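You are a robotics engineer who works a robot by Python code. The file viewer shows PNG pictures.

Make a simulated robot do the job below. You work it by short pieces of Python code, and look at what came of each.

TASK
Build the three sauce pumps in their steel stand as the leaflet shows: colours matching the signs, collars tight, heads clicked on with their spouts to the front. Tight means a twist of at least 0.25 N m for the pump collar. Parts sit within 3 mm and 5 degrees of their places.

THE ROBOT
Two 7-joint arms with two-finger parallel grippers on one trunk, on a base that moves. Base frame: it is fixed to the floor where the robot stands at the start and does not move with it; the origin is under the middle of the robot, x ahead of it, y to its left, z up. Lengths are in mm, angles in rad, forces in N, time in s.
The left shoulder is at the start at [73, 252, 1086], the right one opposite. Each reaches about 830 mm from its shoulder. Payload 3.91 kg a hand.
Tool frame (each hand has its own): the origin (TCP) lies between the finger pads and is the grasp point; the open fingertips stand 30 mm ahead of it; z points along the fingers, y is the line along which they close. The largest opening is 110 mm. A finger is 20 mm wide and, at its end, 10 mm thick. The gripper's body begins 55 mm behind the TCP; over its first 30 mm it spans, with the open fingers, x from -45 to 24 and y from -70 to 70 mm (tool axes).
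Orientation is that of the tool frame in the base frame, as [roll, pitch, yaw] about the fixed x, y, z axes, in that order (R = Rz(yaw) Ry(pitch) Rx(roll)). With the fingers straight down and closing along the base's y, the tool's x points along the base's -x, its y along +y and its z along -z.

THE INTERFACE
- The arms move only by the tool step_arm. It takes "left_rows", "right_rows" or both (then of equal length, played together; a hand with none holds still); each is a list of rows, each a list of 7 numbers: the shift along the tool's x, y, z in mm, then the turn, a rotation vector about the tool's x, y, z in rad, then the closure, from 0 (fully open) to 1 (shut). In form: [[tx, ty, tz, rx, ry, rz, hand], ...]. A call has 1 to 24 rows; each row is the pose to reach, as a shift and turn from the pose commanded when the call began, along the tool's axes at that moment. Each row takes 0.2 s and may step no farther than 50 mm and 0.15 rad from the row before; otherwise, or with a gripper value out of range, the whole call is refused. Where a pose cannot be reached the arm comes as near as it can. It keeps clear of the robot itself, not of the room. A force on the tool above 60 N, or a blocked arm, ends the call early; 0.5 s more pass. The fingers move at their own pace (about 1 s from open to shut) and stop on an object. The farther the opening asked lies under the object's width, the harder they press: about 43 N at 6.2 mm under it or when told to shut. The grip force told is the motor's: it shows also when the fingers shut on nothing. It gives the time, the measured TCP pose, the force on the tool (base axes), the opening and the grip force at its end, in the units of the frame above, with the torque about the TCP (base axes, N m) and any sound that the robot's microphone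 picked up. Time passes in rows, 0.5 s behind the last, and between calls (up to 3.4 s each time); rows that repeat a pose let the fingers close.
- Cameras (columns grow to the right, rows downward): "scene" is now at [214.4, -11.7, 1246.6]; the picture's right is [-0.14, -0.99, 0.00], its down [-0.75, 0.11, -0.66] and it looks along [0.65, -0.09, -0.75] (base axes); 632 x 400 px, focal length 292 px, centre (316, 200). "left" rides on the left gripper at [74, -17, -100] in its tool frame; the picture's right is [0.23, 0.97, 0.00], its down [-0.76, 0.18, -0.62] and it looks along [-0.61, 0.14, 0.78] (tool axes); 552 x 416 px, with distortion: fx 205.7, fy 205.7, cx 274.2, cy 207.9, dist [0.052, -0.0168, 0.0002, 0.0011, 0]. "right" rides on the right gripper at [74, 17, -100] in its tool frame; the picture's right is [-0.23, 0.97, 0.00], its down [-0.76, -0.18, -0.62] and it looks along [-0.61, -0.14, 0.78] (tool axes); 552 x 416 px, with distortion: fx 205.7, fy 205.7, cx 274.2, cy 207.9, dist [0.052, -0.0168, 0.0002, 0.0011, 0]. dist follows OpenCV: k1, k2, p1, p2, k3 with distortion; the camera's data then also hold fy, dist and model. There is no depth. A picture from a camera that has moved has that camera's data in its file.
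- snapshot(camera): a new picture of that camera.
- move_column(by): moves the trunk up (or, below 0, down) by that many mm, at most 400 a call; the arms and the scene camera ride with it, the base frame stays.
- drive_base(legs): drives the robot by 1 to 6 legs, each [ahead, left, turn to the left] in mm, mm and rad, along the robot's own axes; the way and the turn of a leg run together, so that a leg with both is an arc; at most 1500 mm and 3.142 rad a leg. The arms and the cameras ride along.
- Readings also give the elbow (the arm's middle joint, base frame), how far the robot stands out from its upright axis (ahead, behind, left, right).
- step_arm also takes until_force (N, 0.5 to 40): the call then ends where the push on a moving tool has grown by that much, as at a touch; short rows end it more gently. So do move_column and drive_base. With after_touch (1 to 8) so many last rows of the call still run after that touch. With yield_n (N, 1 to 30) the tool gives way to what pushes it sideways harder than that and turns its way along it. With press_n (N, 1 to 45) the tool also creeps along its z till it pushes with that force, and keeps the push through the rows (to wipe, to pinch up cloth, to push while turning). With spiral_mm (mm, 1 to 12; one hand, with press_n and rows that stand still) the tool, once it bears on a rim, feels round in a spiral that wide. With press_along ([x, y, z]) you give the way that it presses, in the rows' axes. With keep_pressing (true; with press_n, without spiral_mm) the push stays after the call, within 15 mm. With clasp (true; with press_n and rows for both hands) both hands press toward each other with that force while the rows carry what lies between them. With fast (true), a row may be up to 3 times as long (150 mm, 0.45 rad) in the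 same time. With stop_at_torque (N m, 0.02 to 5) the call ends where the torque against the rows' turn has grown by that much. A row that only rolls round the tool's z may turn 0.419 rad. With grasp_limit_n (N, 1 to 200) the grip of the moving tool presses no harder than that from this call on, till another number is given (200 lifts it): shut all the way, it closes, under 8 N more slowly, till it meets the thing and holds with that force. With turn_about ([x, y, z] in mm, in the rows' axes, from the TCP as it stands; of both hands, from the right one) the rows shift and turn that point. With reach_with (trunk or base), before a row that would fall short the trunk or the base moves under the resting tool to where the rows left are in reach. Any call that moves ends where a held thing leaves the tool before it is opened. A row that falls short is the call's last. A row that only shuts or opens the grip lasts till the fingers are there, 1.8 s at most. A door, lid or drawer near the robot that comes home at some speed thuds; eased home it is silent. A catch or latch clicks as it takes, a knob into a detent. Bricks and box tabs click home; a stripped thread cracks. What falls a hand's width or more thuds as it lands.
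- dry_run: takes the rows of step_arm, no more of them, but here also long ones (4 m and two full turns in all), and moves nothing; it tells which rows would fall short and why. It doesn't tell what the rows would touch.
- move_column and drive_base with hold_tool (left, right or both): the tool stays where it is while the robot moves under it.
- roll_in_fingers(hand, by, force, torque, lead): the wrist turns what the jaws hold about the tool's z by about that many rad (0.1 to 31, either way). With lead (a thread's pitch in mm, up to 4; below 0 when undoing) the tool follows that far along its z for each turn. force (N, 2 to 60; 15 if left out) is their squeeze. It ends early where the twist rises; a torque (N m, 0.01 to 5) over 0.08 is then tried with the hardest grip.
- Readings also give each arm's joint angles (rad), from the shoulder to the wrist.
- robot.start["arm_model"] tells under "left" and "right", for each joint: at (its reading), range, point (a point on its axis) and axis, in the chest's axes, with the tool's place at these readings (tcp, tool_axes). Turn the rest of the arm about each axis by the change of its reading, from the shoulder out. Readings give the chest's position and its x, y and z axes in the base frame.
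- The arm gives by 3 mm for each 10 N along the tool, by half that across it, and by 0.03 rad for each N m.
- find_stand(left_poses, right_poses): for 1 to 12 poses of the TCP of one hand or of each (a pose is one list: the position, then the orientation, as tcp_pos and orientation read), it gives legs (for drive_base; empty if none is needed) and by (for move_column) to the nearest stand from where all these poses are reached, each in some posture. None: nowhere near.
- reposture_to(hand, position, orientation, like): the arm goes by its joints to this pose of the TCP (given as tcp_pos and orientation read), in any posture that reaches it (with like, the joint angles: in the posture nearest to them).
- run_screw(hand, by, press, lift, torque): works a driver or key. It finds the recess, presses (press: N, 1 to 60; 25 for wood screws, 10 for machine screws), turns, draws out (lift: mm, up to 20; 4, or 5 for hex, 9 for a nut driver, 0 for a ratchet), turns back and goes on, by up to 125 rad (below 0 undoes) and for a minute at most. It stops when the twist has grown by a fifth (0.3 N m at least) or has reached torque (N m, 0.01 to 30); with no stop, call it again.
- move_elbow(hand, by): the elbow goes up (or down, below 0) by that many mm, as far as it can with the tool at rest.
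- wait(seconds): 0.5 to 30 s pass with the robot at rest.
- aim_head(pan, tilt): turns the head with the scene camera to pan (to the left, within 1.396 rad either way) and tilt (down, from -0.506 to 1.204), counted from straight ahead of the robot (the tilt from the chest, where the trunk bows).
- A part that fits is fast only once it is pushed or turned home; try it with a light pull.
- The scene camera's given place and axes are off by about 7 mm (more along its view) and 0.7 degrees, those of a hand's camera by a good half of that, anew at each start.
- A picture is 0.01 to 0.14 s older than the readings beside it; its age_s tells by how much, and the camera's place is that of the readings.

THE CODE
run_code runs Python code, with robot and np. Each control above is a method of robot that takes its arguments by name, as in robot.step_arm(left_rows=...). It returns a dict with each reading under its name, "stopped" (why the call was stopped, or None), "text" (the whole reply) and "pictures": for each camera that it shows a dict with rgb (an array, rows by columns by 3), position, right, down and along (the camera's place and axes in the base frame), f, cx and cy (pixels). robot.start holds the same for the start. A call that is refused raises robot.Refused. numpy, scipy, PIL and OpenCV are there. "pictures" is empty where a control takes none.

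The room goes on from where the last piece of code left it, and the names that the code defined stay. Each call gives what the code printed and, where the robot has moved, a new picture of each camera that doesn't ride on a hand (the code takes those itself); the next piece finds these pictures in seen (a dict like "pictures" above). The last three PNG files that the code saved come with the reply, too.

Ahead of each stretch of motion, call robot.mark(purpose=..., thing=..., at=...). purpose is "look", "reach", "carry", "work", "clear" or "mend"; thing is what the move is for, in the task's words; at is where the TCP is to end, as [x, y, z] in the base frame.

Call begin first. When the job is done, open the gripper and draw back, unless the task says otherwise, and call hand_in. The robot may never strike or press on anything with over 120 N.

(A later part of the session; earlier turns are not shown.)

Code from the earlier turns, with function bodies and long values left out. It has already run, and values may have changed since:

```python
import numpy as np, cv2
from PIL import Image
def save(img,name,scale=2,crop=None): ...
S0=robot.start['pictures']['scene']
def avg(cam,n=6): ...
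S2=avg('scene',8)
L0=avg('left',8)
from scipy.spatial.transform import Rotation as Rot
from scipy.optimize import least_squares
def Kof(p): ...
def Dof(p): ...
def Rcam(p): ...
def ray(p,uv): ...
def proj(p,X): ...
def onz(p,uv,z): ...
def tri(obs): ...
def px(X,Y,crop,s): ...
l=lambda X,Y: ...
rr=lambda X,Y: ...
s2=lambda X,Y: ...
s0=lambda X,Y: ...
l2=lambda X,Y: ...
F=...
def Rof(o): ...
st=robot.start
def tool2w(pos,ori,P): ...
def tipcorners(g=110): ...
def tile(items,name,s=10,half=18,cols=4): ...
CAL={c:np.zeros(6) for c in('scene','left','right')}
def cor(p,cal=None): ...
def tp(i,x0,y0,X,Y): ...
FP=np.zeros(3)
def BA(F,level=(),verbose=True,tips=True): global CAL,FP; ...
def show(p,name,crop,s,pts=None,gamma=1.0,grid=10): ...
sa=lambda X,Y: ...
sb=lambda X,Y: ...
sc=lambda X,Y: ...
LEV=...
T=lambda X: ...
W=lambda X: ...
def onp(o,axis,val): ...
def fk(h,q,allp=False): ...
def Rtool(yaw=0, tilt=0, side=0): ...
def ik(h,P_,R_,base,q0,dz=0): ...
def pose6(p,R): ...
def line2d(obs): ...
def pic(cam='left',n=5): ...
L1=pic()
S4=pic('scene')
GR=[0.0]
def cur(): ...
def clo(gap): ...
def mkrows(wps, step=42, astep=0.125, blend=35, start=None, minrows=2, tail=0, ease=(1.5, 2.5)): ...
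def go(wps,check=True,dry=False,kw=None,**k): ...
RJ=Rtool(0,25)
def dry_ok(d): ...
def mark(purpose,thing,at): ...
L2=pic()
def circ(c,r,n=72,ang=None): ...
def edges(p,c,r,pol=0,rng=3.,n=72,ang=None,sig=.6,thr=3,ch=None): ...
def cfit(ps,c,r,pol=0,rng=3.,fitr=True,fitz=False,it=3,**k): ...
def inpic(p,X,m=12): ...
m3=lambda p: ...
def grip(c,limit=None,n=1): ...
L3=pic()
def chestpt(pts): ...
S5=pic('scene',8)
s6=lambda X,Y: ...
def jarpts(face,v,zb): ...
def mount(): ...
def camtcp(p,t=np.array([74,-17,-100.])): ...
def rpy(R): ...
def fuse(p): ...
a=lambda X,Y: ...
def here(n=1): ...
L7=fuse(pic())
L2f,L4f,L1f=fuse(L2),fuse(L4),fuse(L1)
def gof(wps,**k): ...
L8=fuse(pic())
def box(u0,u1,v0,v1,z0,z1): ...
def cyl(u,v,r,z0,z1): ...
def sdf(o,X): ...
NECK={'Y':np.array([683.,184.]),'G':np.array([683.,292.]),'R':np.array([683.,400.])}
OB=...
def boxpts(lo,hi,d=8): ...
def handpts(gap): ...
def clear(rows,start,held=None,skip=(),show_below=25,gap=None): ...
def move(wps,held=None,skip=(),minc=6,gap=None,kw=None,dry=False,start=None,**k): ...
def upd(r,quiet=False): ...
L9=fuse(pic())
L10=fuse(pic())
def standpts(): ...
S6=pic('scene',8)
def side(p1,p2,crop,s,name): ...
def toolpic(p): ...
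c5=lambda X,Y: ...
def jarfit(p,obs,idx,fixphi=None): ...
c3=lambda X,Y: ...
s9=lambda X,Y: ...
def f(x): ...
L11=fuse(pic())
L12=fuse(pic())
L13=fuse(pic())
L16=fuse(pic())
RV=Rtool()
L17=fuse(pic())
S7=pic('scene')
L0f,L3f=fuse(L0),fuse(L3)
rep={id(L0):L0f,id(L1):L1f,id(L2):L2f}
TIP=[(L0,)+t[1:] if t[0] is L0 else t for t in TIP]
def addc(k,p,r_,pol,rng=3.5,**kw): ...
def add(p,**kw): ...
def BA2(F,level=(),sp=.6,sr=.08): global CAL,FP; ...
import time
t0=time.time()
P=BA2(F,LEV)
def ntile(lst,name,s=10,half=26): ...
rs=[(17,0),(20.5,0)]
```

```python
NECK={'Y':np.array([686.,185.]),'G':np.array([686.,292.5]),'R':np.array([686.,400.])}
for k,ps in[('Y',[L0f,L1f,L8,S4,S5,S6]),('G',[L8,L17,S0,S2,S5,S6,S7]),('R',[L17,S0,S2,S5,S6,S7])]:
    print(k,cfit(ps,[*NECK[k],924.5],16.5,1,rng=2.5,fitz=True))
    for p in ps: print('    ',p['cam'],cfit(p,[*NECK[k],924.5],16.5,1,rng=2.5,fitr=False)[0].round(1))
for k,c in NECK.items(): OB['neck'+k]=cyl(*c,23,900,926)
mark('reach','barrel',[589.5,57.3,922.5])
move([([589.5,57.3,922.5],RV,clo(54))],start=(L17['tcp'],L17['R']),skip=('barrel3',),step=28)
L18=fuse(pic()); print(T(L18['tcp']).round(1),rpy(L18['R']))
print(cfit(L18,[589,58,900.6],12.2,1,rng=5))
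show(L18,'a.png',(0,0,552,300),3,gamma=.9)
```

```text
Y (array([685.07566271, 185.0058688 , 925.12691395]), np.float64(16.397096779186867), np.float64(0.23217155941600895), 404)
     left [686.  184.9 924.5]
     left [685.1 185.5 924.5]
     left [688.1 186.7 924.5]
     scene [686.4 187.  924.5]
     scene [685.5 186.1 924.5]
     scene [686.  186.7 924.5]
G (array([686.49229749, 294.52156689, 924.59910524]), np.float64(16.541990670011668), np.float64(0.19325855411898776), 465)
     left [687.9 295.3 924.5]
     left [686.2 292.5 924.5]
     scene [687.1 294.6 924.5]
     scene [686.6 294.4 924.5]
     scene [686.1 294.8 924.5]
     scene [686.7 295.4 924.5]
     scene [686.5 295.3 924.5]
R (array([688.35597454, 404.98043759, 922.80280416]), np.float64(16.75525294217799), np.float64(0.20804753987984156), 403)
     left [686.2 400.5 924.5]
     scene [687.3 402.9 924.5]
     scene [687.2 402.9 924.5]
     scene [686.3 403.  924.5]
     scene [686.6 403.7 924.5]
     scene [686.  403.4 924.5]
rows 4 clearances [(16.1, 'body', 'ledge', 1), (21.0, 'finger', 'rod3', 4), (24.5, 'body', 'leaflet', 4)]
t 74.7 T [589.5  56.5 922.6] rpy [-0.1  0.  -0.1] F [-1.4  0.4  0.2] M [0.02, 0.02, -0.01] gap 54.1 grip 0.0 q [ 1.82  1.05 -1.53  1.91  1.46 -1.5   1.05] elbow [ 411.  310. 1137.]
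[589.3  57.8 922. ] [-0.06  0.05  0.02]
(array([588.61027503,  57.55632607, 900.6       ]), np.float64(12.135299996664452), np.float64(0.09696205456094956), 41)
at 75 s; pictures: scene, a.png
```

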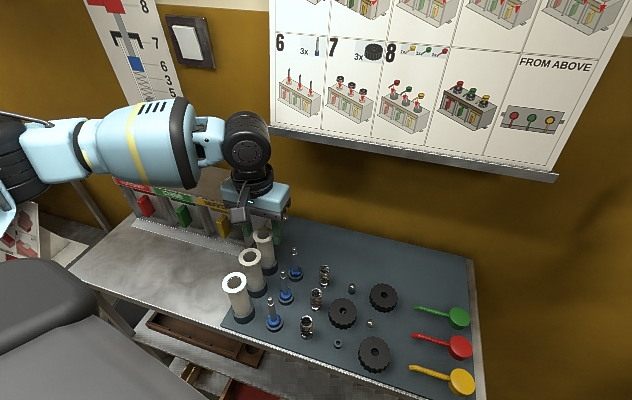

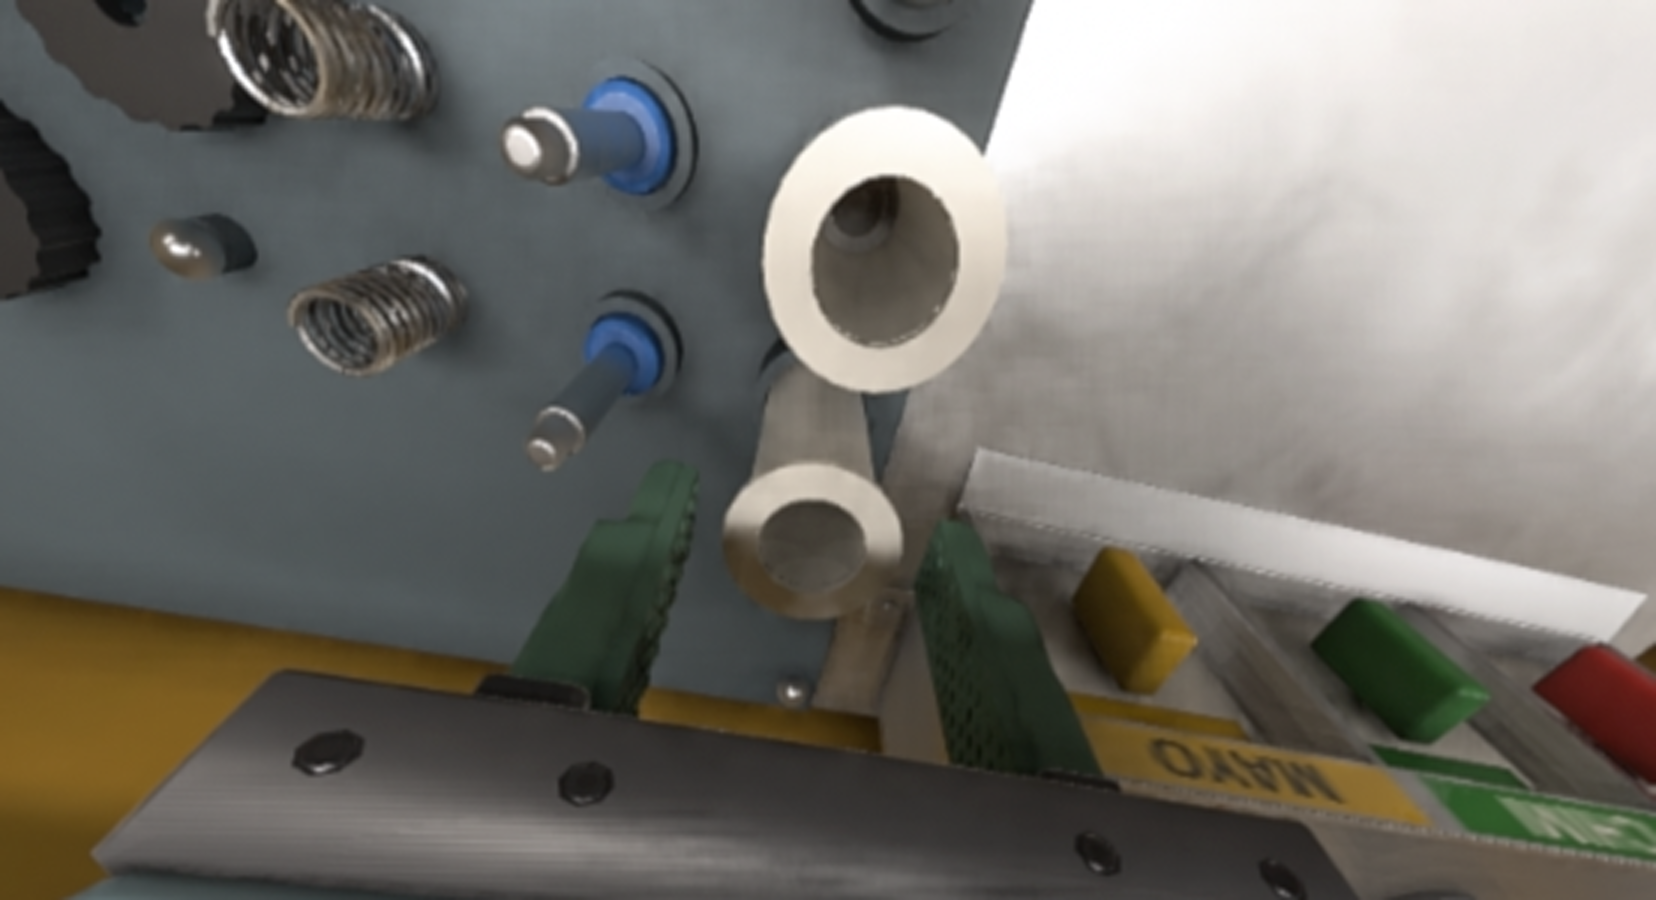

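```python
X,e=tri([(cor(S2),(245.5,53)),(cor(S5),(190,117.5)),(cor(S0),(104.5,46))]); print('wall',T(X),e)
uw=T(X)[0]; print('switch',[onp((S5,q),0,uw-8) for q in[(166,17),(208,22),(216,70),(179,65)]])
NECK={'Y':np.array([686.,186.]),'G':np.array([686.3,294.]),'R':np.array([686.3,402.])}
for k,c in NECK.items(): OB['neck'+k]=cyl(*c,23,900,926)
OB['wall']=box(uw-15,900,-900,900,0,2000)
def cylpts(r,z0,z1,x=0,y=0): return np.array([[x+r*np.cos(a),y+r*np.sin(a),z] for a in np.linspace(0,2*np.pi,16,endpoint=False) for z in np.linspace(z0,z1,max(2,int((z1-z0)/8)))])
BAR=cylpts(16,22,137)
grip(1.0,limit=30)
OB.pop('barrel3')
mark('carry','barrel',[*NECK['R'],1071])
move([([589.3,57.8,975],RV,None,20),([589,130,1075],RV,None,40),([660,330,1088],RV,None,40),([*NECK['R'],1085],RV,None,8),([*NECK['R'],1071],RV)],held=BAR,gap=41,step=42)
L19=fuse(pic()); print(T(L19['tcp']).round(1),rpy(L19['R']))
show(L19,'a.png',(130,60,430,240),5,gamma=.8,pts=np.r_[circ([*NECK['R'],924.6],16.5),circ([*NECK['R'],924.6],20.5),circ([*NECK['G'],924.6],16.5)])
S8=pic('scene'); show(S8,'b.png',(80,60,260,230),7,gamma=.8)
```

```text
wall [ 768.60675639  316.3835825  1027.8534748 ] [[-0.3, -0.2], [-0.0, 0.1], [0.4, 0.1]]
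switch [array([ 760.6,  293.9, 1233.3]), array([ 760.6,  205.8, 1230.8]), array([ 760.6,  210.7, 1148.5]), array([ 760.6,  296.4, 1149.3])]
t 75.7 T [589.6  56.7 922.7] rpy [-0.   0.  -0.1] F [-0.3 -0.2 -0.4] M [0.01, -0.04, 0.01] gap 40.2 grip 26.4 q [ 1.82  1.05 -1.53  1.91  1.46 -1.5   1.05] elbow [ 411.  310. 1137.]
rows 14 clearances [(6.3, 'held', 'table', 1), (8.0, 'held', 'neckR', 14), (12.2, 'held', 'sign', 6), (15.7, 'body', 'ledge', 2), (17.3, 'body', 'wall', 14), (19.8, 'held', 'barrel2', 1), (19.9, 'held', 'stand', 5)]
t 79.0 T [ 687.1  403.2 1072.9] rpy [-0.   0.  -0.1] F [ 0.2 -0.7 -0.7] M [-0.02, 0.0, 0.01] gap 40.2 grip 26.8 q [ 2.07  1.12 -1.36  0.78  1.39 -1.81 -0.16] elbow [ 394.  327. 1194.]
[ 687.1  403.7 1071.8] [ 0.02 -0.03 -0.03]
at 79 s; pictures: scene, a.png, b.png
```

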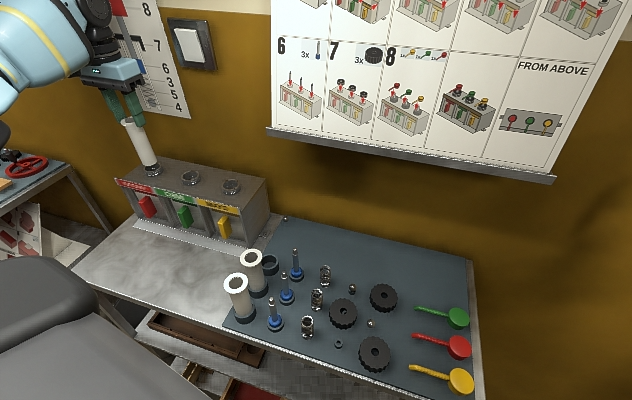

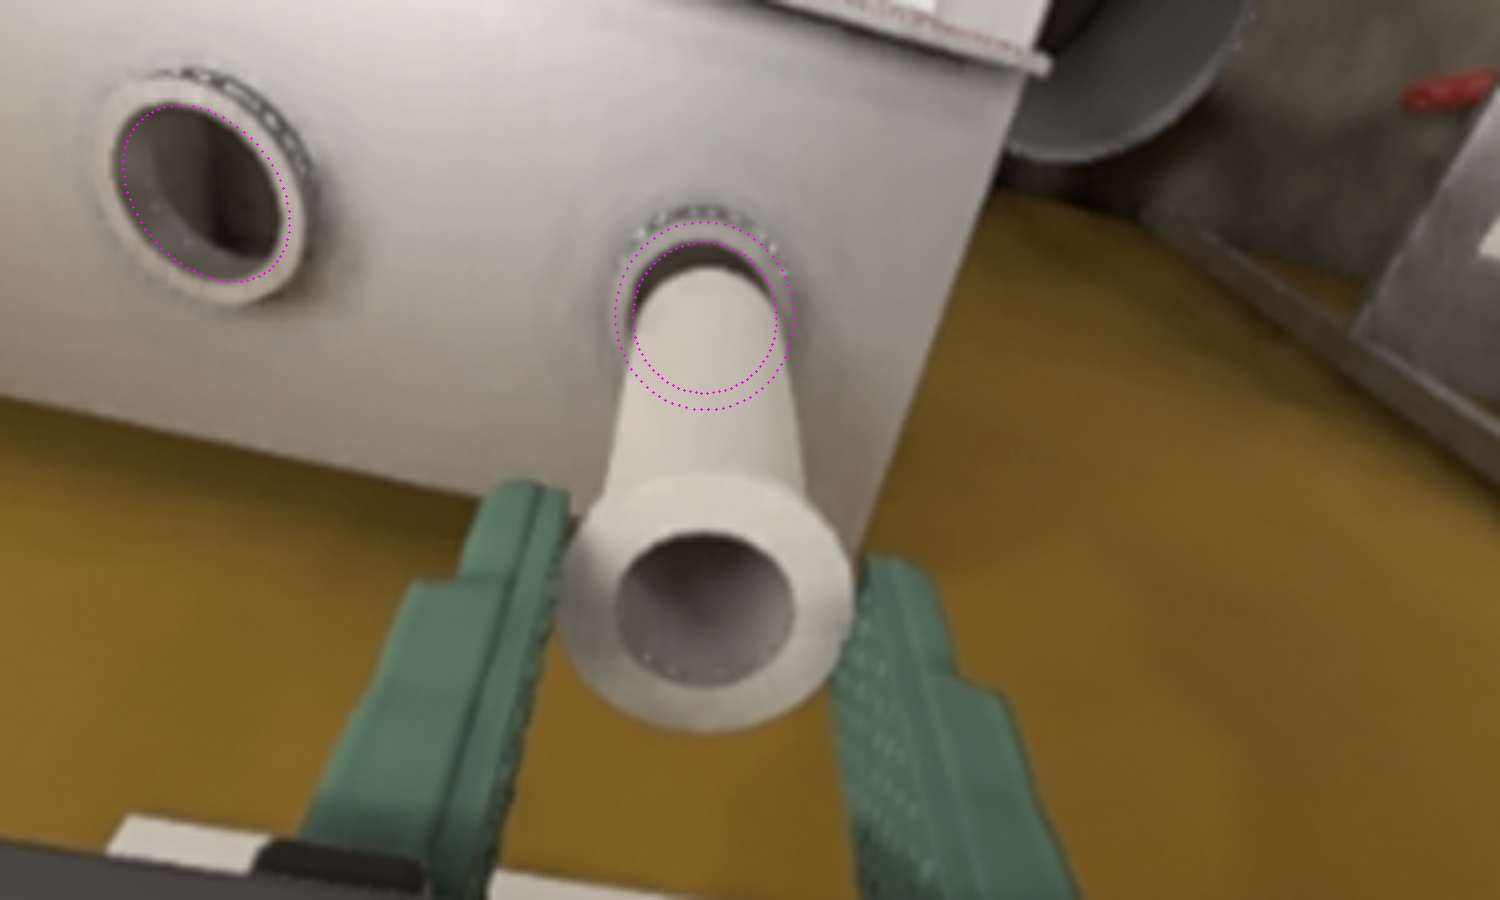

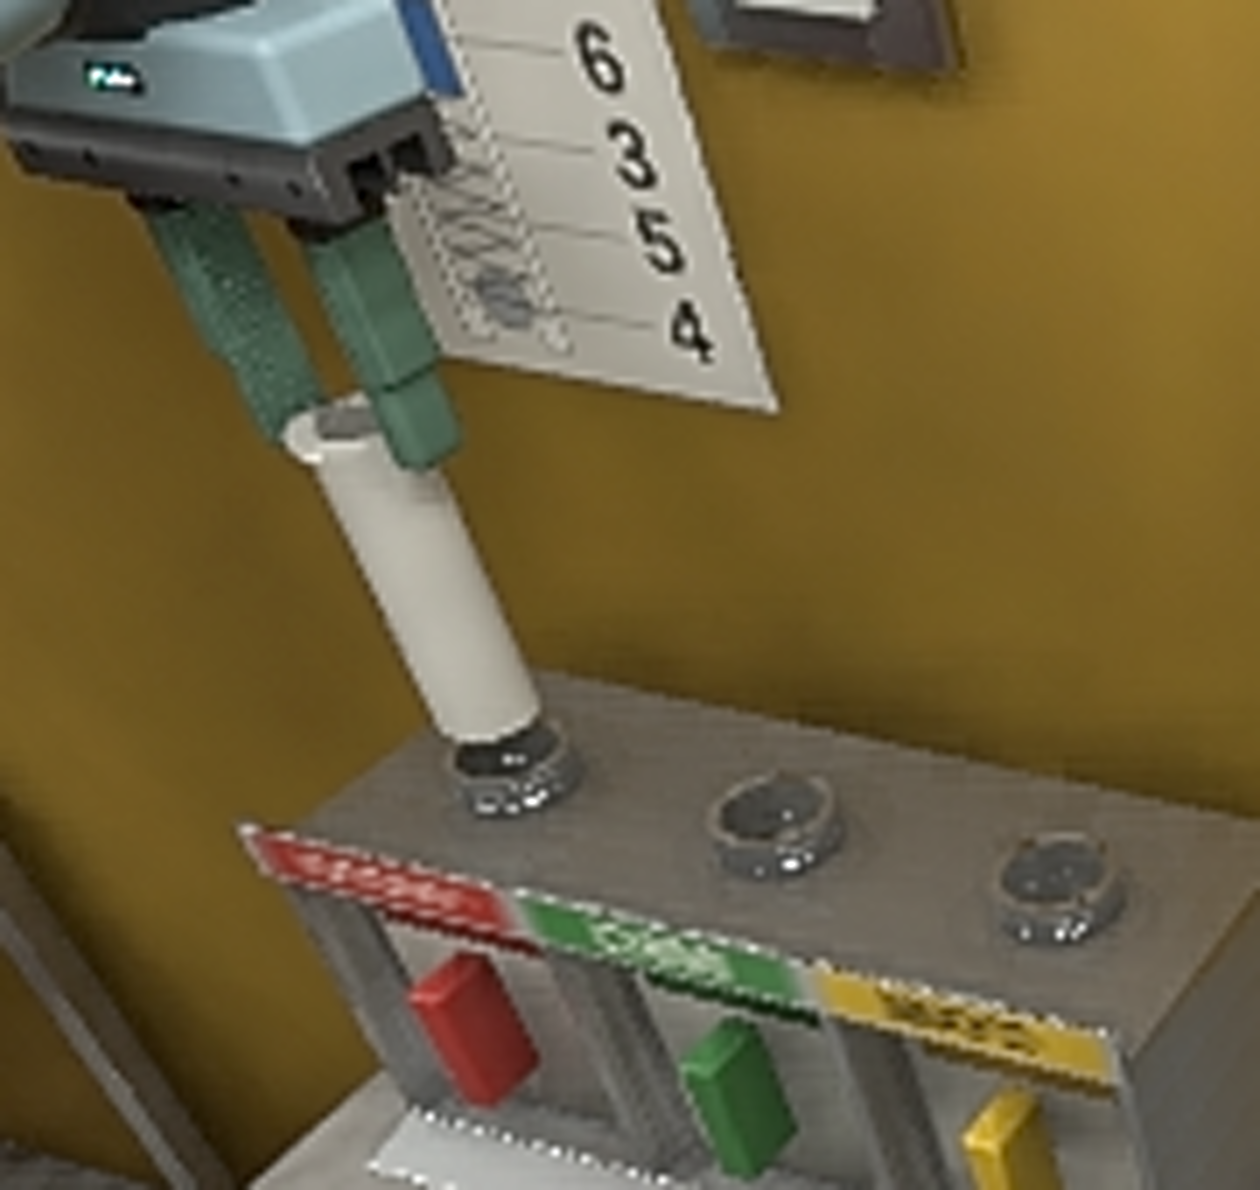

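```python
OB['switch']=box(748,800,200,302,1143,1238); OB['wall']=box(768,900,-900,900,0,2000)
def measure_barrel(p,key):
    t=T(p['tcp']); zt=t[2]-21.4
    fl=cfit(p,[t[0],t[1],zt],20.5,-1,rng=4,ang=np.r_[130:231:4,-50:51:4]); 
    fi=cfit(p,[t[0],t[1],zt],12.2,1,rng=4)
    bo=cfit(p,[t[0],t[1],zt-115],15.3,-1,rng=2.5,ang=np.arange(110,251,3))
    bo2=cfit(p,[t[0],t[1],zt-115],15.3,-1,rng=2.5,ang=np.arange(110,251,3),fitr=False)
    nk=cfit(p,[*NECK[key],924.6],16.5,1,rng=2.5,ang=np.arange(115,246,3),fitr=False)
    print('tcp',t.round(1),'\nflange',fl,'\nbore',fi,'\nbottom',bo,bo2,'\nneck',nk)
    return bo2[0],nk[0]
bo,nk=measure_barrel(L19,'R')
print('G',cfit(L19,[*NECK['G'],924.6],16.5,1,rng=3),cfit(L19,[*NECK['G'],924.6],16.5,1,rng=3,fitr=False,fitz=True))
show(L19,'a.png',(240,90,305,165),14,gamma=.9,pts=np.r_[circ(nk,16.5),circ(bo,15.3)])
```

```text
tcp [ 687.1  403.7 1071.8] 
flange (array([ 686.46011509,  403.73323345, 1050.44173107]), np.float64(20.46603713078747), np.float64(0.13961057878948924), 51) 
bore (array([ 686.60300395,  403.65993649, 1050.44173107]), np.float64(12.36156601811118), np.float64(0.08157376781763709), 72) 
bottom (array([688.76378975, 403.29796772, 935.44173107]), np.float64(16.574609880614375), np.float64(0.06497471492997797), 47) (array([687.32098244, 403.20986336, 935.44173107]), 15.3, np.float64(0.09828025806494463), 47) 
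neck (array([686.1396021 , 401.09124323, 924.6       ]), 16.5, np.float64(0.09039294004819118), 42)
G (array([686.53485482, 292.01293009, 924.6       ]), np.float64(16.784144506982543), np.float64(0.08670210329039255), 72) (array([685.30024631, 293.65798169, 928.77326943]), 16.5, np.float64(0.08670552843850113), 72)
at 79 s; pictures: a.png
```

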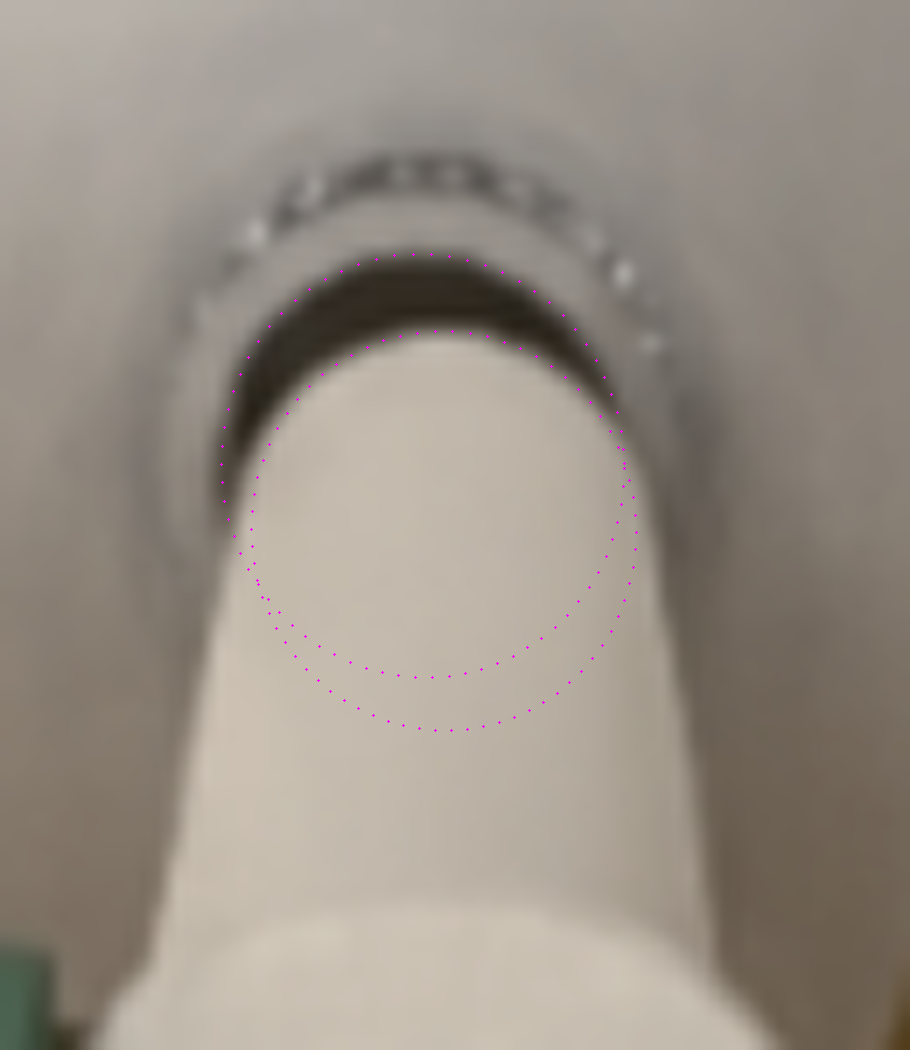

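```python
def rel(ds,kw=None,c=None,**k):
    # ds: table-frame shifts from the present commanded pose; orientation stays
    p,R=here(); t=T(p)
    rows=mkrows([(t+np.array(d[:3],float),R,c,d[3] if len(d)>3 else 2) for d in ds],start=(p,R),**k)
    r=robot.step_arm(left_rows=rows,**(kw or {})); GR[0]=rows[-1][6]; return upd(r)
mark('carry','barrel',[*NECK['R'],955])
r=rel([(-0.9,-2.3,-3),(-0.9,-2.3,-24)],kw=dict(until_force=2.5),step=4,ease=(1,1))
L20=fuse(pic()); print(T(L20['tcp']).round(1),rpy(L20['R']))
show(L20,'a.png',(215,85,335,215),8,gamma=.9)
```

```text
t 81.0 T [ 685.8  399.8 1045.9] rpy [-0.   0.1 -0.1] F [-0.3 -0.3  0. ] M [0.01, 0.01, 0.02] gap 40.2 grip 26.6 q [ 2.    1.14 -1.36  0.83  1.41 -1.76 -0.13] elbow [ 392.  329. 1184.]
[ 686.6  400.2 1045.5] [-0.    0.1   0.03]
at 81 s; pictures: scene, a.png
```

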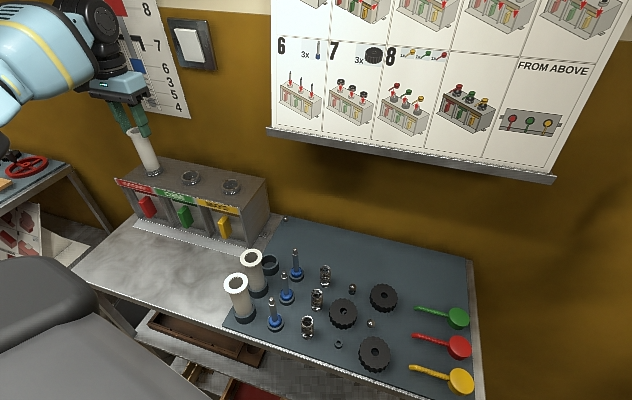

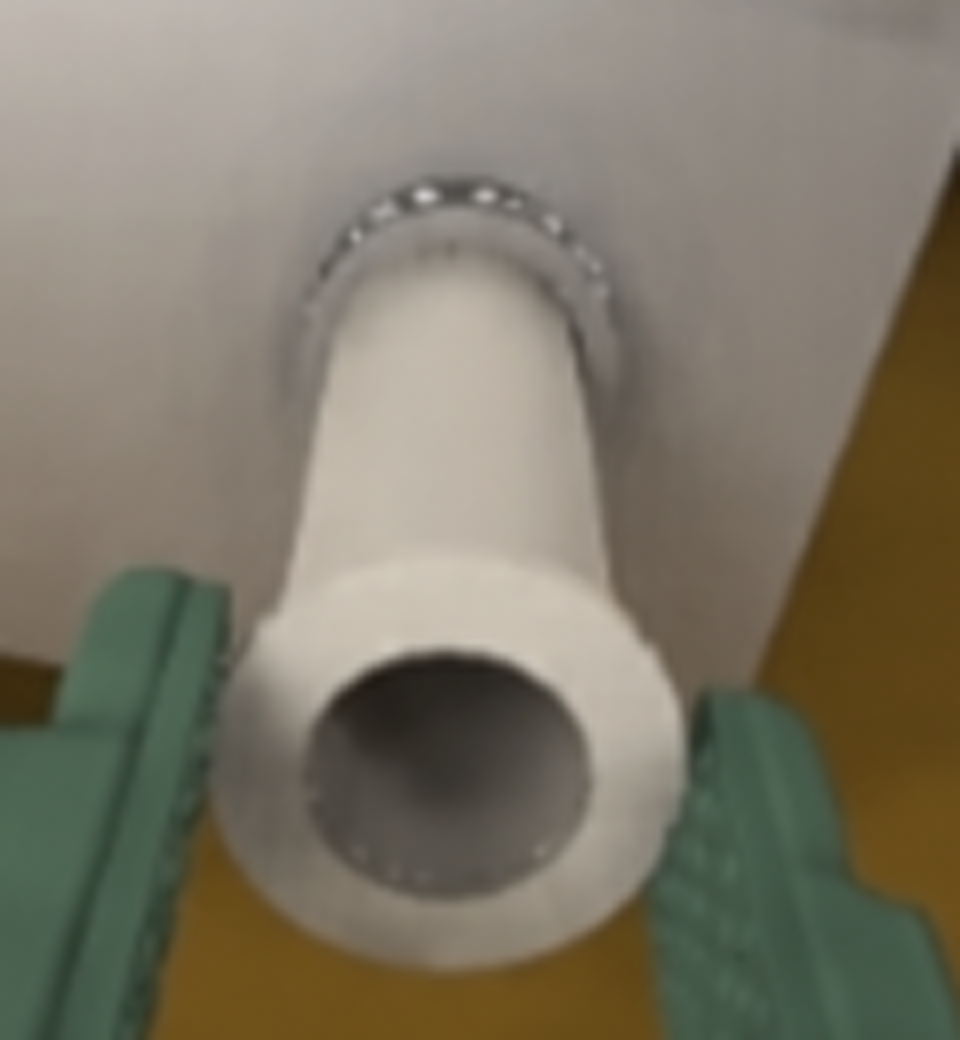

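```python
r=rel([(0,0.5,-5),(0,0.5,-80)],step=20,ease=(1,2))
r=rel([(0,0,-12)],step=4,ease=(1,1),kw=dict(until_force=2.5))
L21=fuse(pic()); print(T(L21['tcp']).round(1))
show(L21,'a.png',(215,125,335,235),8,gamma=.9)
```

```text
t 82.6 T [685.3 401.8 965.3] rpy [-0.2  0.1  0. ] F [ 0.5  0.2 -1.2] M [-0.02, -0.02, 0.0] gap 40.2 grip 26.7 q [ 1.87  1.17 -1.43  0.86  1.51 -1.57 -0.12] elbow [ 383.  334. 1156.]
t 84.4 T [686.3 400.8 956.1] rpy [-0.   0.  -0.1] F [-0.   0.1  0.6] M [-0.01, 0.0, -0.01] gap 40.2 grip 27.2 q [ 1.85  1.17 -1.43  0.86  1.52 -1.55 -0.12] elbow [ 387.  334. 1153.]
   > stopped in row 5 (left hand): the force on the tool changed by as much as was asked; the commanded pose now lies on the row's line, as far along as the tool got
[686.2 401.3 955.4]
at 84 s; pictures: scene, a.png
```

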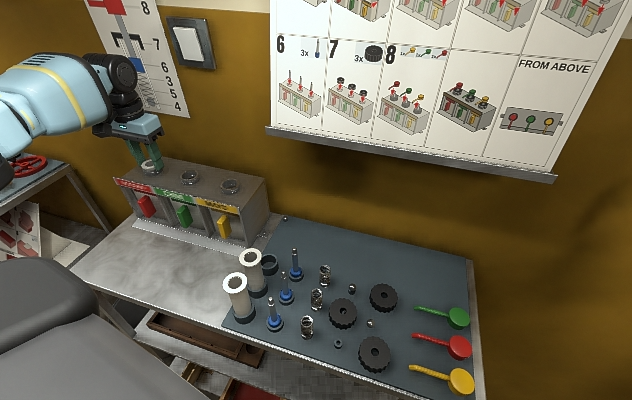

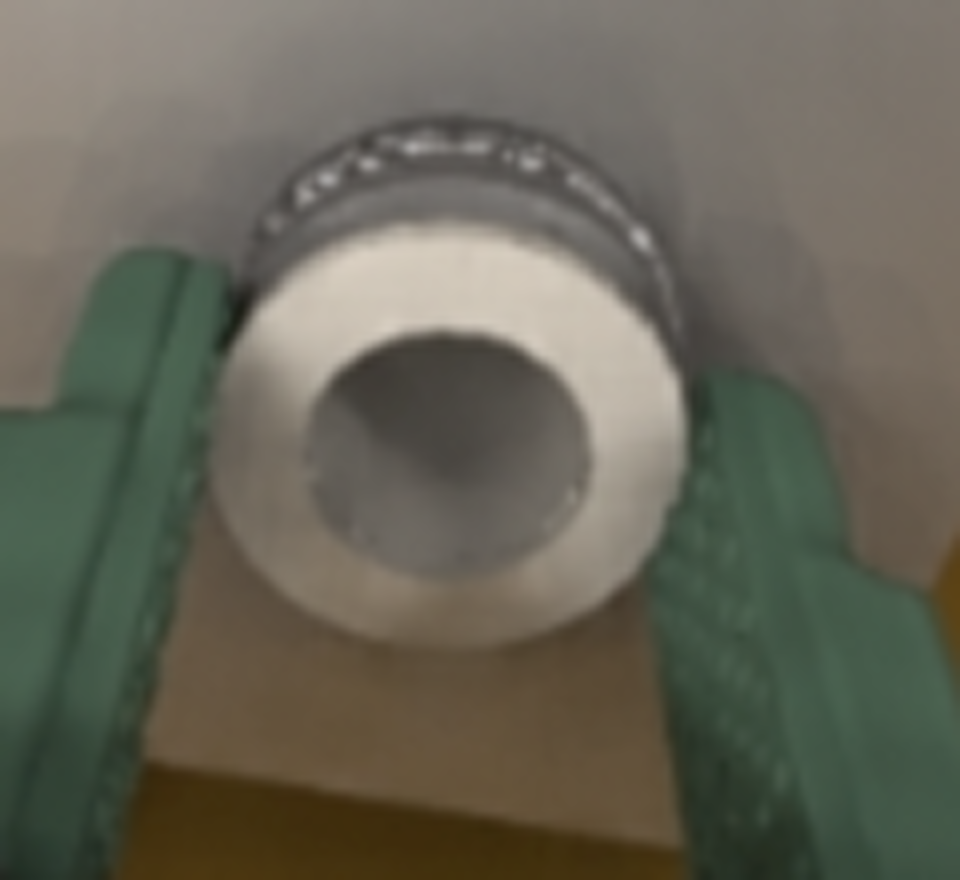

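```python
mark('clear','barrel',[686,401,985])
grip(clo(54))
L22=fuse(pic()); print(cfit(L22,[686.3,401.5,928],12.3,1,rng=6,fitr=False,fitz=True),cfit(L22,[686.3,401.5,928],20.5,0,rng=6,fitr=False,fitz=True))
show(L22,'b.png',(215,125,335,235),8,gamma=.9)
OB['neckR']=cyl(*NECK['R'],23,900,929)
mark('reach','barrel',[532,58,925])
move([([684,401,985],RV,None,15),([545,110,985],RV,None,40),([532,58,962],RV,None)],step=48,minc=0)
L23=fuse(pic()); print(T(L23['tcp']).round(1),rpy(L23['R']))
c2=cfit(L23,[532,58,900.6],12.3,1,rng=5); print(c2)
show(L23,'a.png',(0,0,552,300),2,gamma=.9)
```

```text
t 85.0 T [686.3 400.8 956.1] rpy [-0.   0.  -0.1] F [0.3 0.  0.7] M [0.01, 0.0, 0.01] gap 53.7 grip 0.1 q [ 1.85  1.17 -1.43  0.86  1.52 -1.55 -0.12] elbow [ 387.  334. 1153.]
(array([684.23059124, 401.17218427, 929.92584188]), 12.3, np.float64(0.06208531726419886), 72) (array([684.83515   , 401.28727401, 928.6455111 ]), 20.5, np.float64(0.07369567750574776), 72)
rows 11 clearances [(3.3, 'finger', 'neckR', 1), (18.0, 'finger', 'stand', 1)]
t 87.6 T [531.4  57.8 961.9] rpy [ 0.1  0.  -0.1] F [0.6 0.8 0.3] M [0.02, 0.01, 0.03] gap 53.7 grip 0.1 q [ 1.81  1.15 -1.43  2.14  1.51 -1.6   1.19] elbow [ 390.  331. 1148.]
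[531.8  58.  962.2] [ 0.1   0.02 -0.01]
(array([532.63283951,  58.16153969, 900.6       ]), np.float64(12.372472811925853), np.float64(0.06764273209033522), 72)
at 88 s; pictures: scene, b.png, a.png
```

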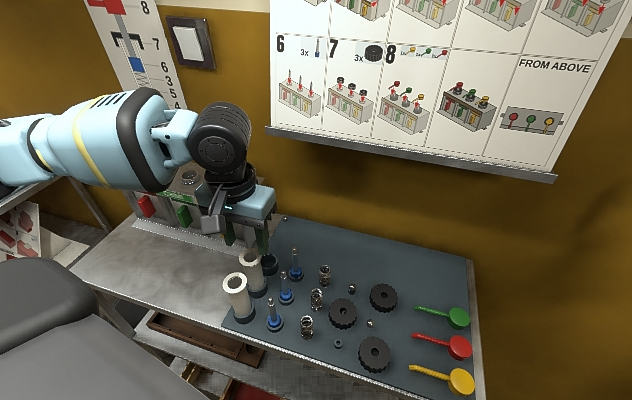

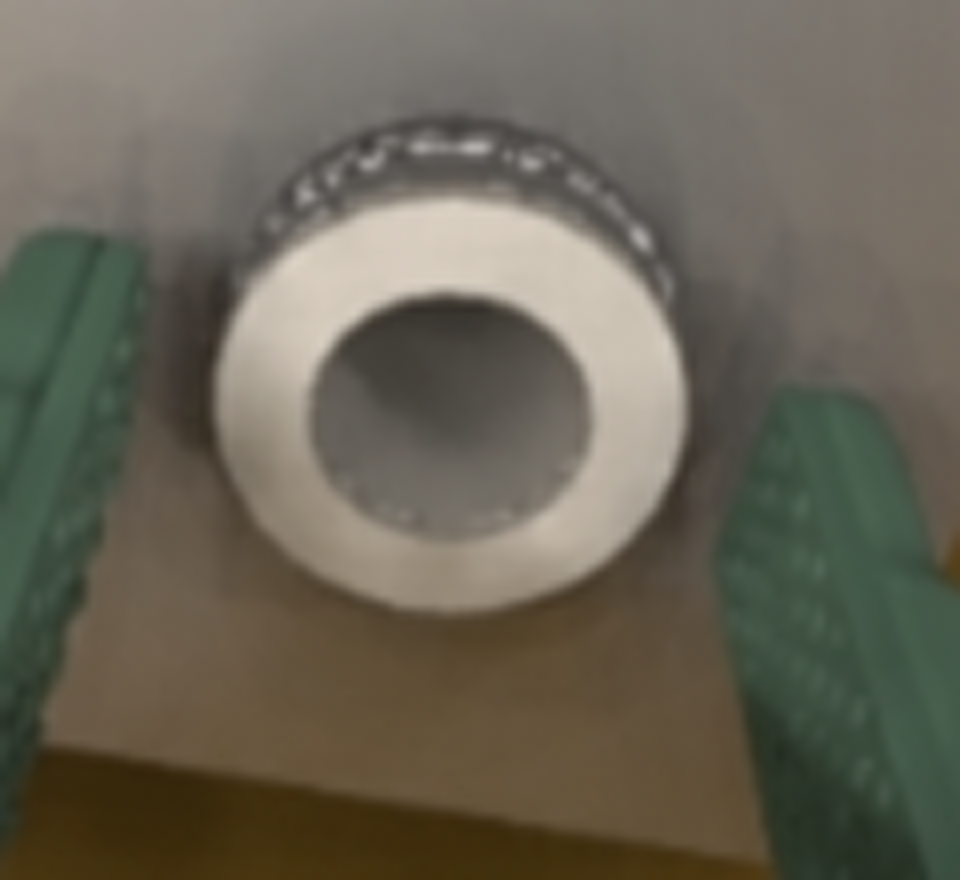

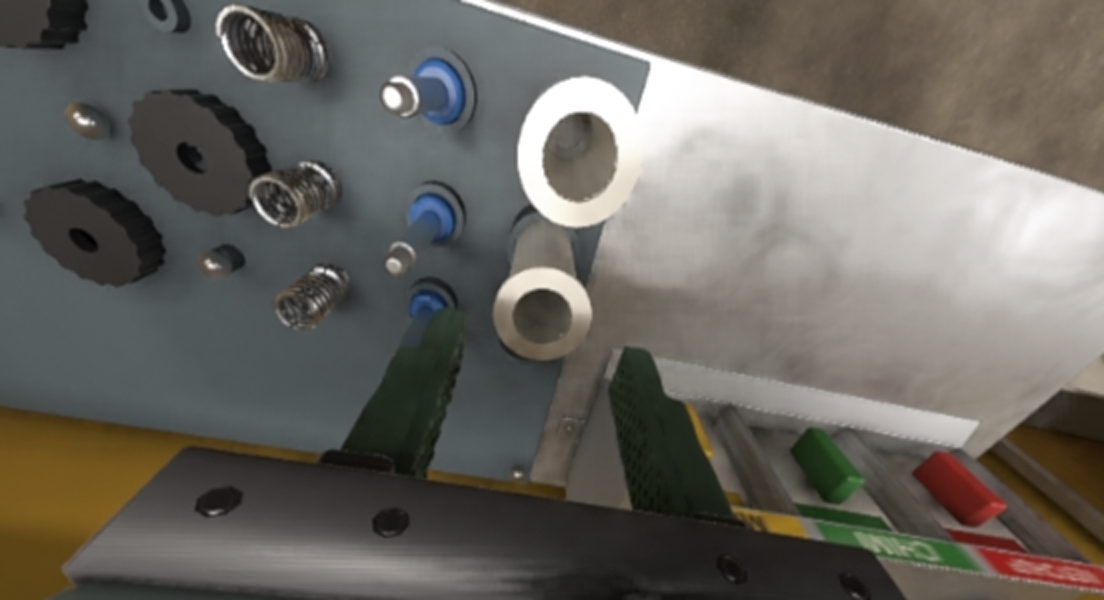

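```python
def barrel_pick_carry(p,c,name,key):
    mark('reach','barrel',[c[0],c[1],922.5])
    move([([c[0]-.2,c[1],922.5],RV,clo(52))],start=(p['tcp'],p['R']),skip=(name,),step=28)
    grip(1.0,limit=30); OB.pop(name)
    n=NECK[key]; mark('carry','barrel',[*n,1069])
    move([([c[0],c[1],975],RV,None,20),([c[0]+15,120,1080],RV,None,40),([n[0]-12,n[1]-25,1088],RV,None,30),([*n,1082],RV,None,8),([*n,1069],RV)],held=BAR,gap=41,step=42,minc=4)
    q=fuse(pic()); bo,nk=measure_barrel(q,key)
    show(q,'a.png',(215,85,335,215),8,gamma=.9,pts=np.r_[circ(nk,16.5),circ(bo,15.3)])
    return q,bo,nk
L24,bo,nk=barrel_pick_carry(L23,c2[0],'barrel2','G')
```

```text
rows 4 clearances [(22.8, 'finger', 'rod2', 4)]
t 88.9 T [531.   57.8 923.4] rpy [-0.2 -0.1 -0.1] F [-0.4  0.6 -0.4] M [0.0, 0.01, 0.01] gap 51.7 grip 0.1 q [ 1.73  1.14 -1.46  2.13  1.42 -1.52  1.18] elbow [ 390.  328. 1134.]
t 89.6 T [531.1  57.7 923.3] rpy [-0.2 -0.1 -0.1] F [-0.4  0.1  0.1] M [0.0, -0.03, -0.01] gap 40.0 grip 27.5 q [ 1.73  1.14 -1.46  2.13  1.42 -1.52  1.18] elbow [ 390.  328. 1134.]
rows 12 clearances [(6.0, 'held', 'neckG', 12), (7.2, 'held', 'table', 1), (11.7, 'body', 'switch', 12), (18.4, 'held', 'barrel1', 1), (18.8, 'held', 'sign', 8), (21.0, 'held', 'stand', 12)]
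t 92.4 T [ 687.7  293.1 1069.9] rpy [-0.   0.  -0.1] F [-0.5  0.3 -0.6] M [0.01, -0.01, 0.0] gap 40.0 grip 27.4 q [ 2.01  1.14 -1.34  1.18  1.48 -1.83  0.22] elbow [ 390.  330. 1187.]
tcp [ 687.7  293.5 1069.5] 
flange (array([ 687.17624071,  293.61315056, 1048.07524903]), np.float64(20.42944511764059), np.float64(0.06156371667378184), 50) 
bore (array([ 687.29746012,  293.53622263, 1048.07524903]), np.float64(12.359641065069308), np.float64(0.08625383781072582), 72) 
bottom (array([688.4070108 , 293.77292211, 933.07524903]), np.float64(16.165234787559324), np.float64(0.0666475901874391), 47) (array([687.42214498, 293.6709496 , 933.07524903]), 15.3, np.float64(0.12527604627098227), 47) 
neck (array([685.19634916, 292.3096557 , 924.6       ]), 16.5, np.float64(0.08507138546143984), 44)
at 92 s; pictures: scene, a.png
```

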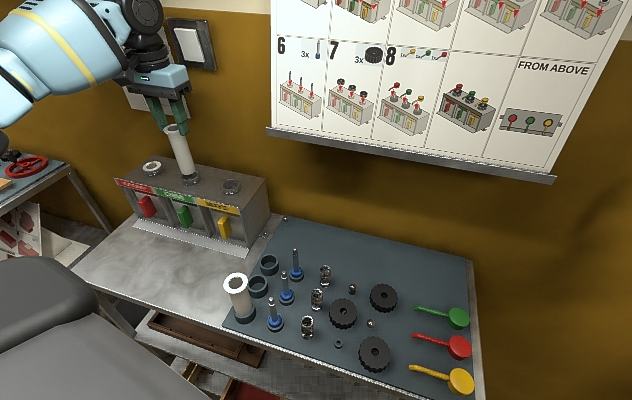

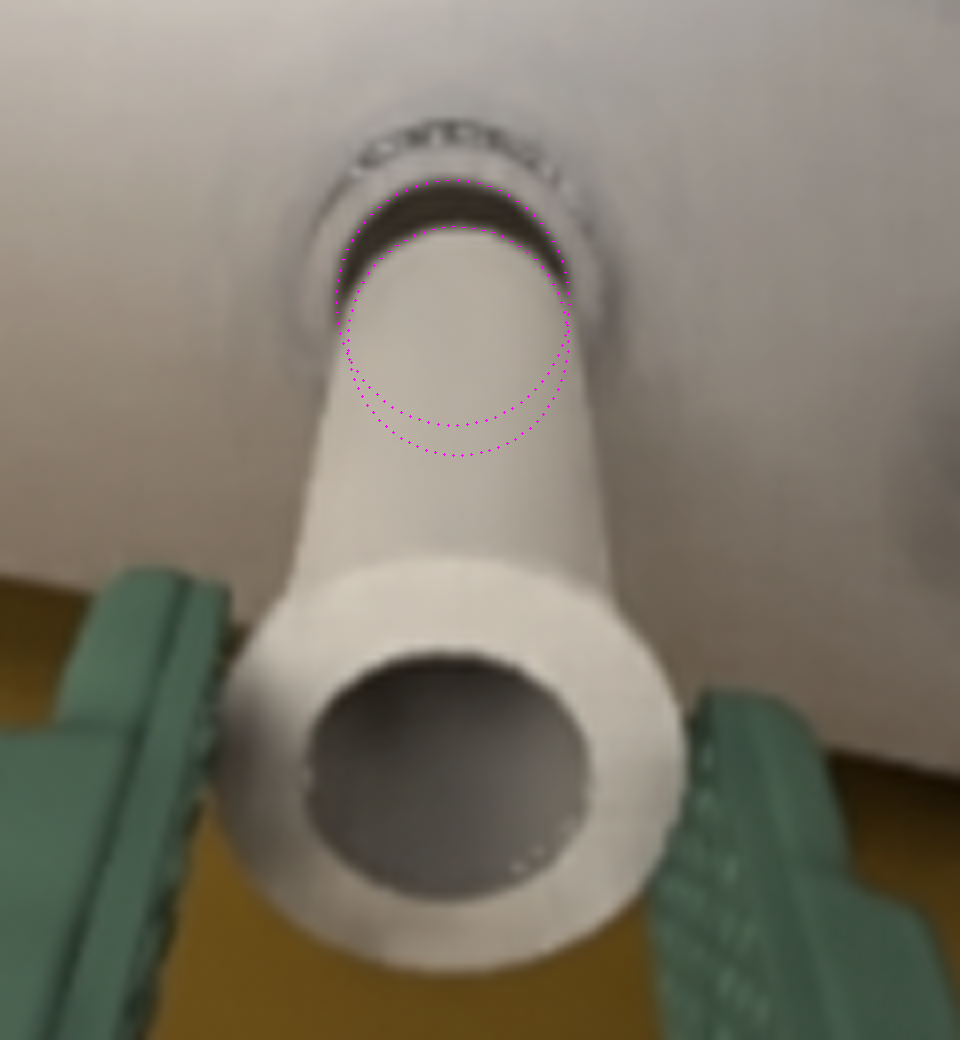

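```python
def barrel_insert(q,bo,nk,key):
    d=nk[:2]-bo[:2]+[.3,.1]; z0=T(q['tcp'])[2]
    mark('carry','barrel',[*NECK[key],957])
    r=rel([(*d,-2.5),(*d,-19)],kw=dict(until_force=2.5),step=4,ease=(1,1))
    if r['stopped']:
        p=fuse(pic()); show(p,'a.png',(215,85,335,215),8,gamma=.9); return False
    z=T(here()[0])[2]
    r=rel([(0,0,958-z)],step=20,ease=(1,3))
    mark('clear','barrel',[*NECK[key],985])
    grip(clo(54))
    p=fuse(pic()); print('seated',cfit(p,[*NECK[key],928],20.5,0,rng=6,fitr=False,fitz=True))
    show(p,'b.png',(215,125,335,235),6,gamma=.9); OB['neck'+key]=cyl(*NECK[key],23,900,929)
    return True
ok=barrel_insert(L24,bo,nk,'G')
if ok:
    mark('reach','barrel',[475,58,922.5])
    move([([682,290,985],RV,None,15),([490,85,982],RV,None,30),([475,58,960],RV,None)],step=48,minc=0)
    L25=fuse(pic()); c1=cfit(L25,[475,58,900.6],12.3,1,rng=5); print(T(L25['tcp']).round(1),c1)
    show(L25,'a.png',(0,0,552,300),2,gamma=.9)
```

```text
t 93.9 T [ 685.   293.2 1050.6] rpy [-0.2 -0.1 -0.1] F [ 0.  -0.1 -0.2] M [0.01, 0.04, 0.04] gap 40.0 grip 27.7 q [ 1.97  1.16 -1.34  1.21  1.49 -1.78  0.24] elbow [ 385.  333. 1179.]
t 95.6 T [685.2 294.2 958.1] rpy [-0.2 -0.1 -0.1] F [ 0.3  0.9 -0.9] M [-0.01, 0.01, 0.02] gap 40.0 grip 28.0 q [ 1.78  1.18 -1.35  1.23  1.49 -1.58  0.24] elbow [ 381.  341. 1147.]
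t 96.2 T [685.2 294.3 958.1] rpy [-0.2 -0.1 -0.1] F [ 1. -1. -1.] M [0.01, -0.02, 0.0] gap 53.8 grip 0.1 q [ 1.78  1.18 -1.35  1.23  1.49 -1.58  0.24] elbow [ 380.  336. 1147.]
seated (array([684.09368463, 293.85772083, 929.23043914]), 20.5, np.float64(0.0912344433058063), 72)
rows 10 clearances [(4.5, 'finger', 'neckG', 1), (15.7, 'body', 'switch', 1), (20.6, 'finger', 'stand', 1)]
t 98.8 T [474.   56.9 961.2] rpy [ 0.   0.  -0.1] F [-0.1 -0.  -0.6] M [-0.02, -0.01, 0.02] gap 53.8 grip 0.1 q [ 1.8   1.23 -1.44  2.35  1.5  -1.58  1.32] elbow [ 369.  349. 1146.]
[474.9  57.1 961. ] (array([475.16612453,  57.57481587, 900.6       ]), np.float64(12.428040112804684), np.float64(0.09101830060676619), 72)
at 99 s; pictures: scene, b.png, a.png
```

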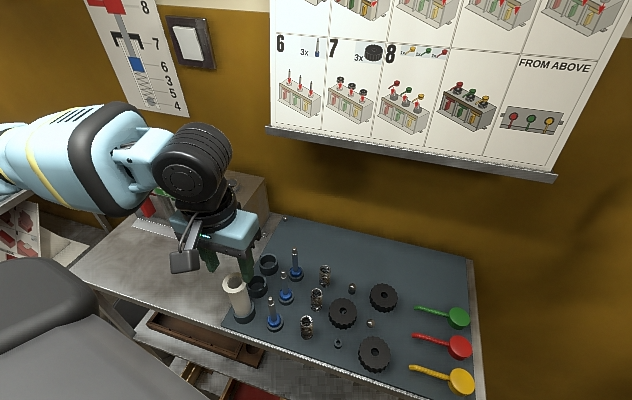

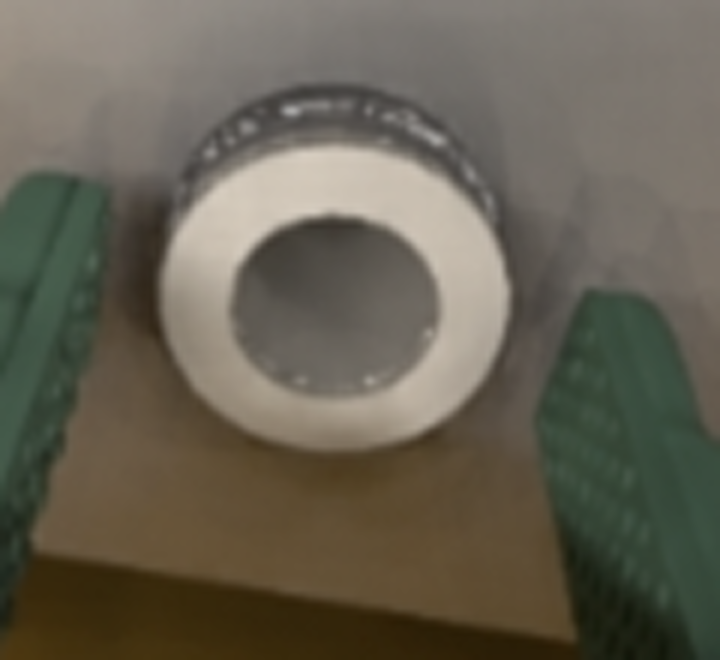

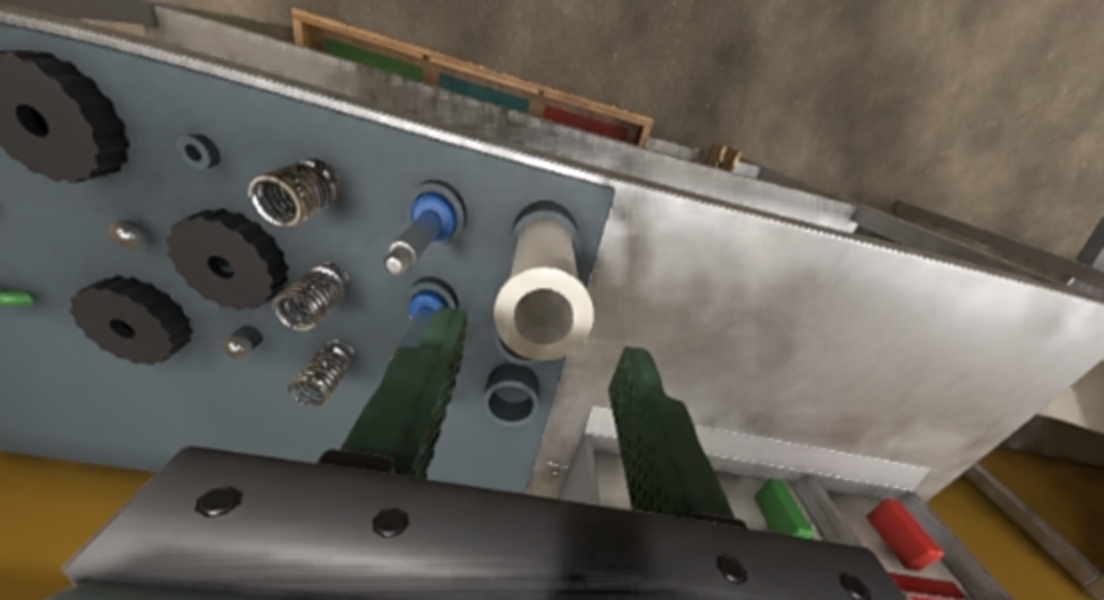

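```python
NECK={'Y':np.array([685.3,185.6]),'G':np.array([685.4,293.4]),'R':np.array([685.7,401.3])}
L26,bo,nk=barrel_pick_carry(L25,c1[0],'barrel1','Y')
```

```text
rows 4 clearances [(22.3, 'finger', 'rod1', 4)]
t 99.8 T [475.2  58.8 922.6] rpy [ 0.   0.1 -0.1] F [-0.5 -0.2 -1.1] M [0.01, 0.04, 0.04] gap 51.8 grip 0.1 q [ 1.72  1.22 -1.49  2.33  1.39 -1.52  1.31] elbow [ 369.  346. 1134.]
t 100.6 T [475.4  59.1 922.5] rpy [ 0.   0.1 -0.1] F [-0.1 -1.  -0.5] M [0.01, -0.01, -0.02] gap 40.0 grip 28.2 q [ 1.72  1.22 -1.49  2.33  1.39 -1.52  1.31] elbow [ 368.  345. 1136.]
rows 12 clearances [(5.9, 'held', 'table', 1), (6.0, 'held', 'neckY', 12), (12.7, 'body', 'switch', 12), (20.2, 'held', 'sign', 8), (20.8, 'body', 'leaflet', 8), (21.0, 'held', 'stand', 12)]
t 103.5 T [ 685.   183.9 1068.8] rpy [ 0.   0.1 -0.1] F [ 0.4 -0.2 -0.8] M [0.03, 0.0, 0.03] gap 40.0 grip 28.0 q [ 1.98  1.05 -1.3   1.39  1.52 -1.84  0.53] elbow [ 413.  310. 1180.]
tcp [ 685.   184.6 1069. ] 
flange (array([ 685.0788791 ,  184.80596321, 1047.61812015]), np.float64(20.702657073279145), np.float64(0.09323382401359528), 52) 
bore (array([ 685.1374518 ,  184.80413245, 1047.61812015]), np.float64(12.517192910916462), np.float64(0.062264840698118676), 72) 
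bottom (array([685.57985765, 184.56377221, 932.61812015]), np.float64(15.624809134315594), np.float64(0.07326930055877669), 47) (array([685.19331704, 184.56376979, 932.61812015]), 15.3, np.float64(0.08235406918233071), 47) 
neck (array([684.96274104, 184.95073493, 924.6       ]), 16.5, np.float64(0.17280437920808028), 44)
at 103 s; pictures: scene, a.png
```

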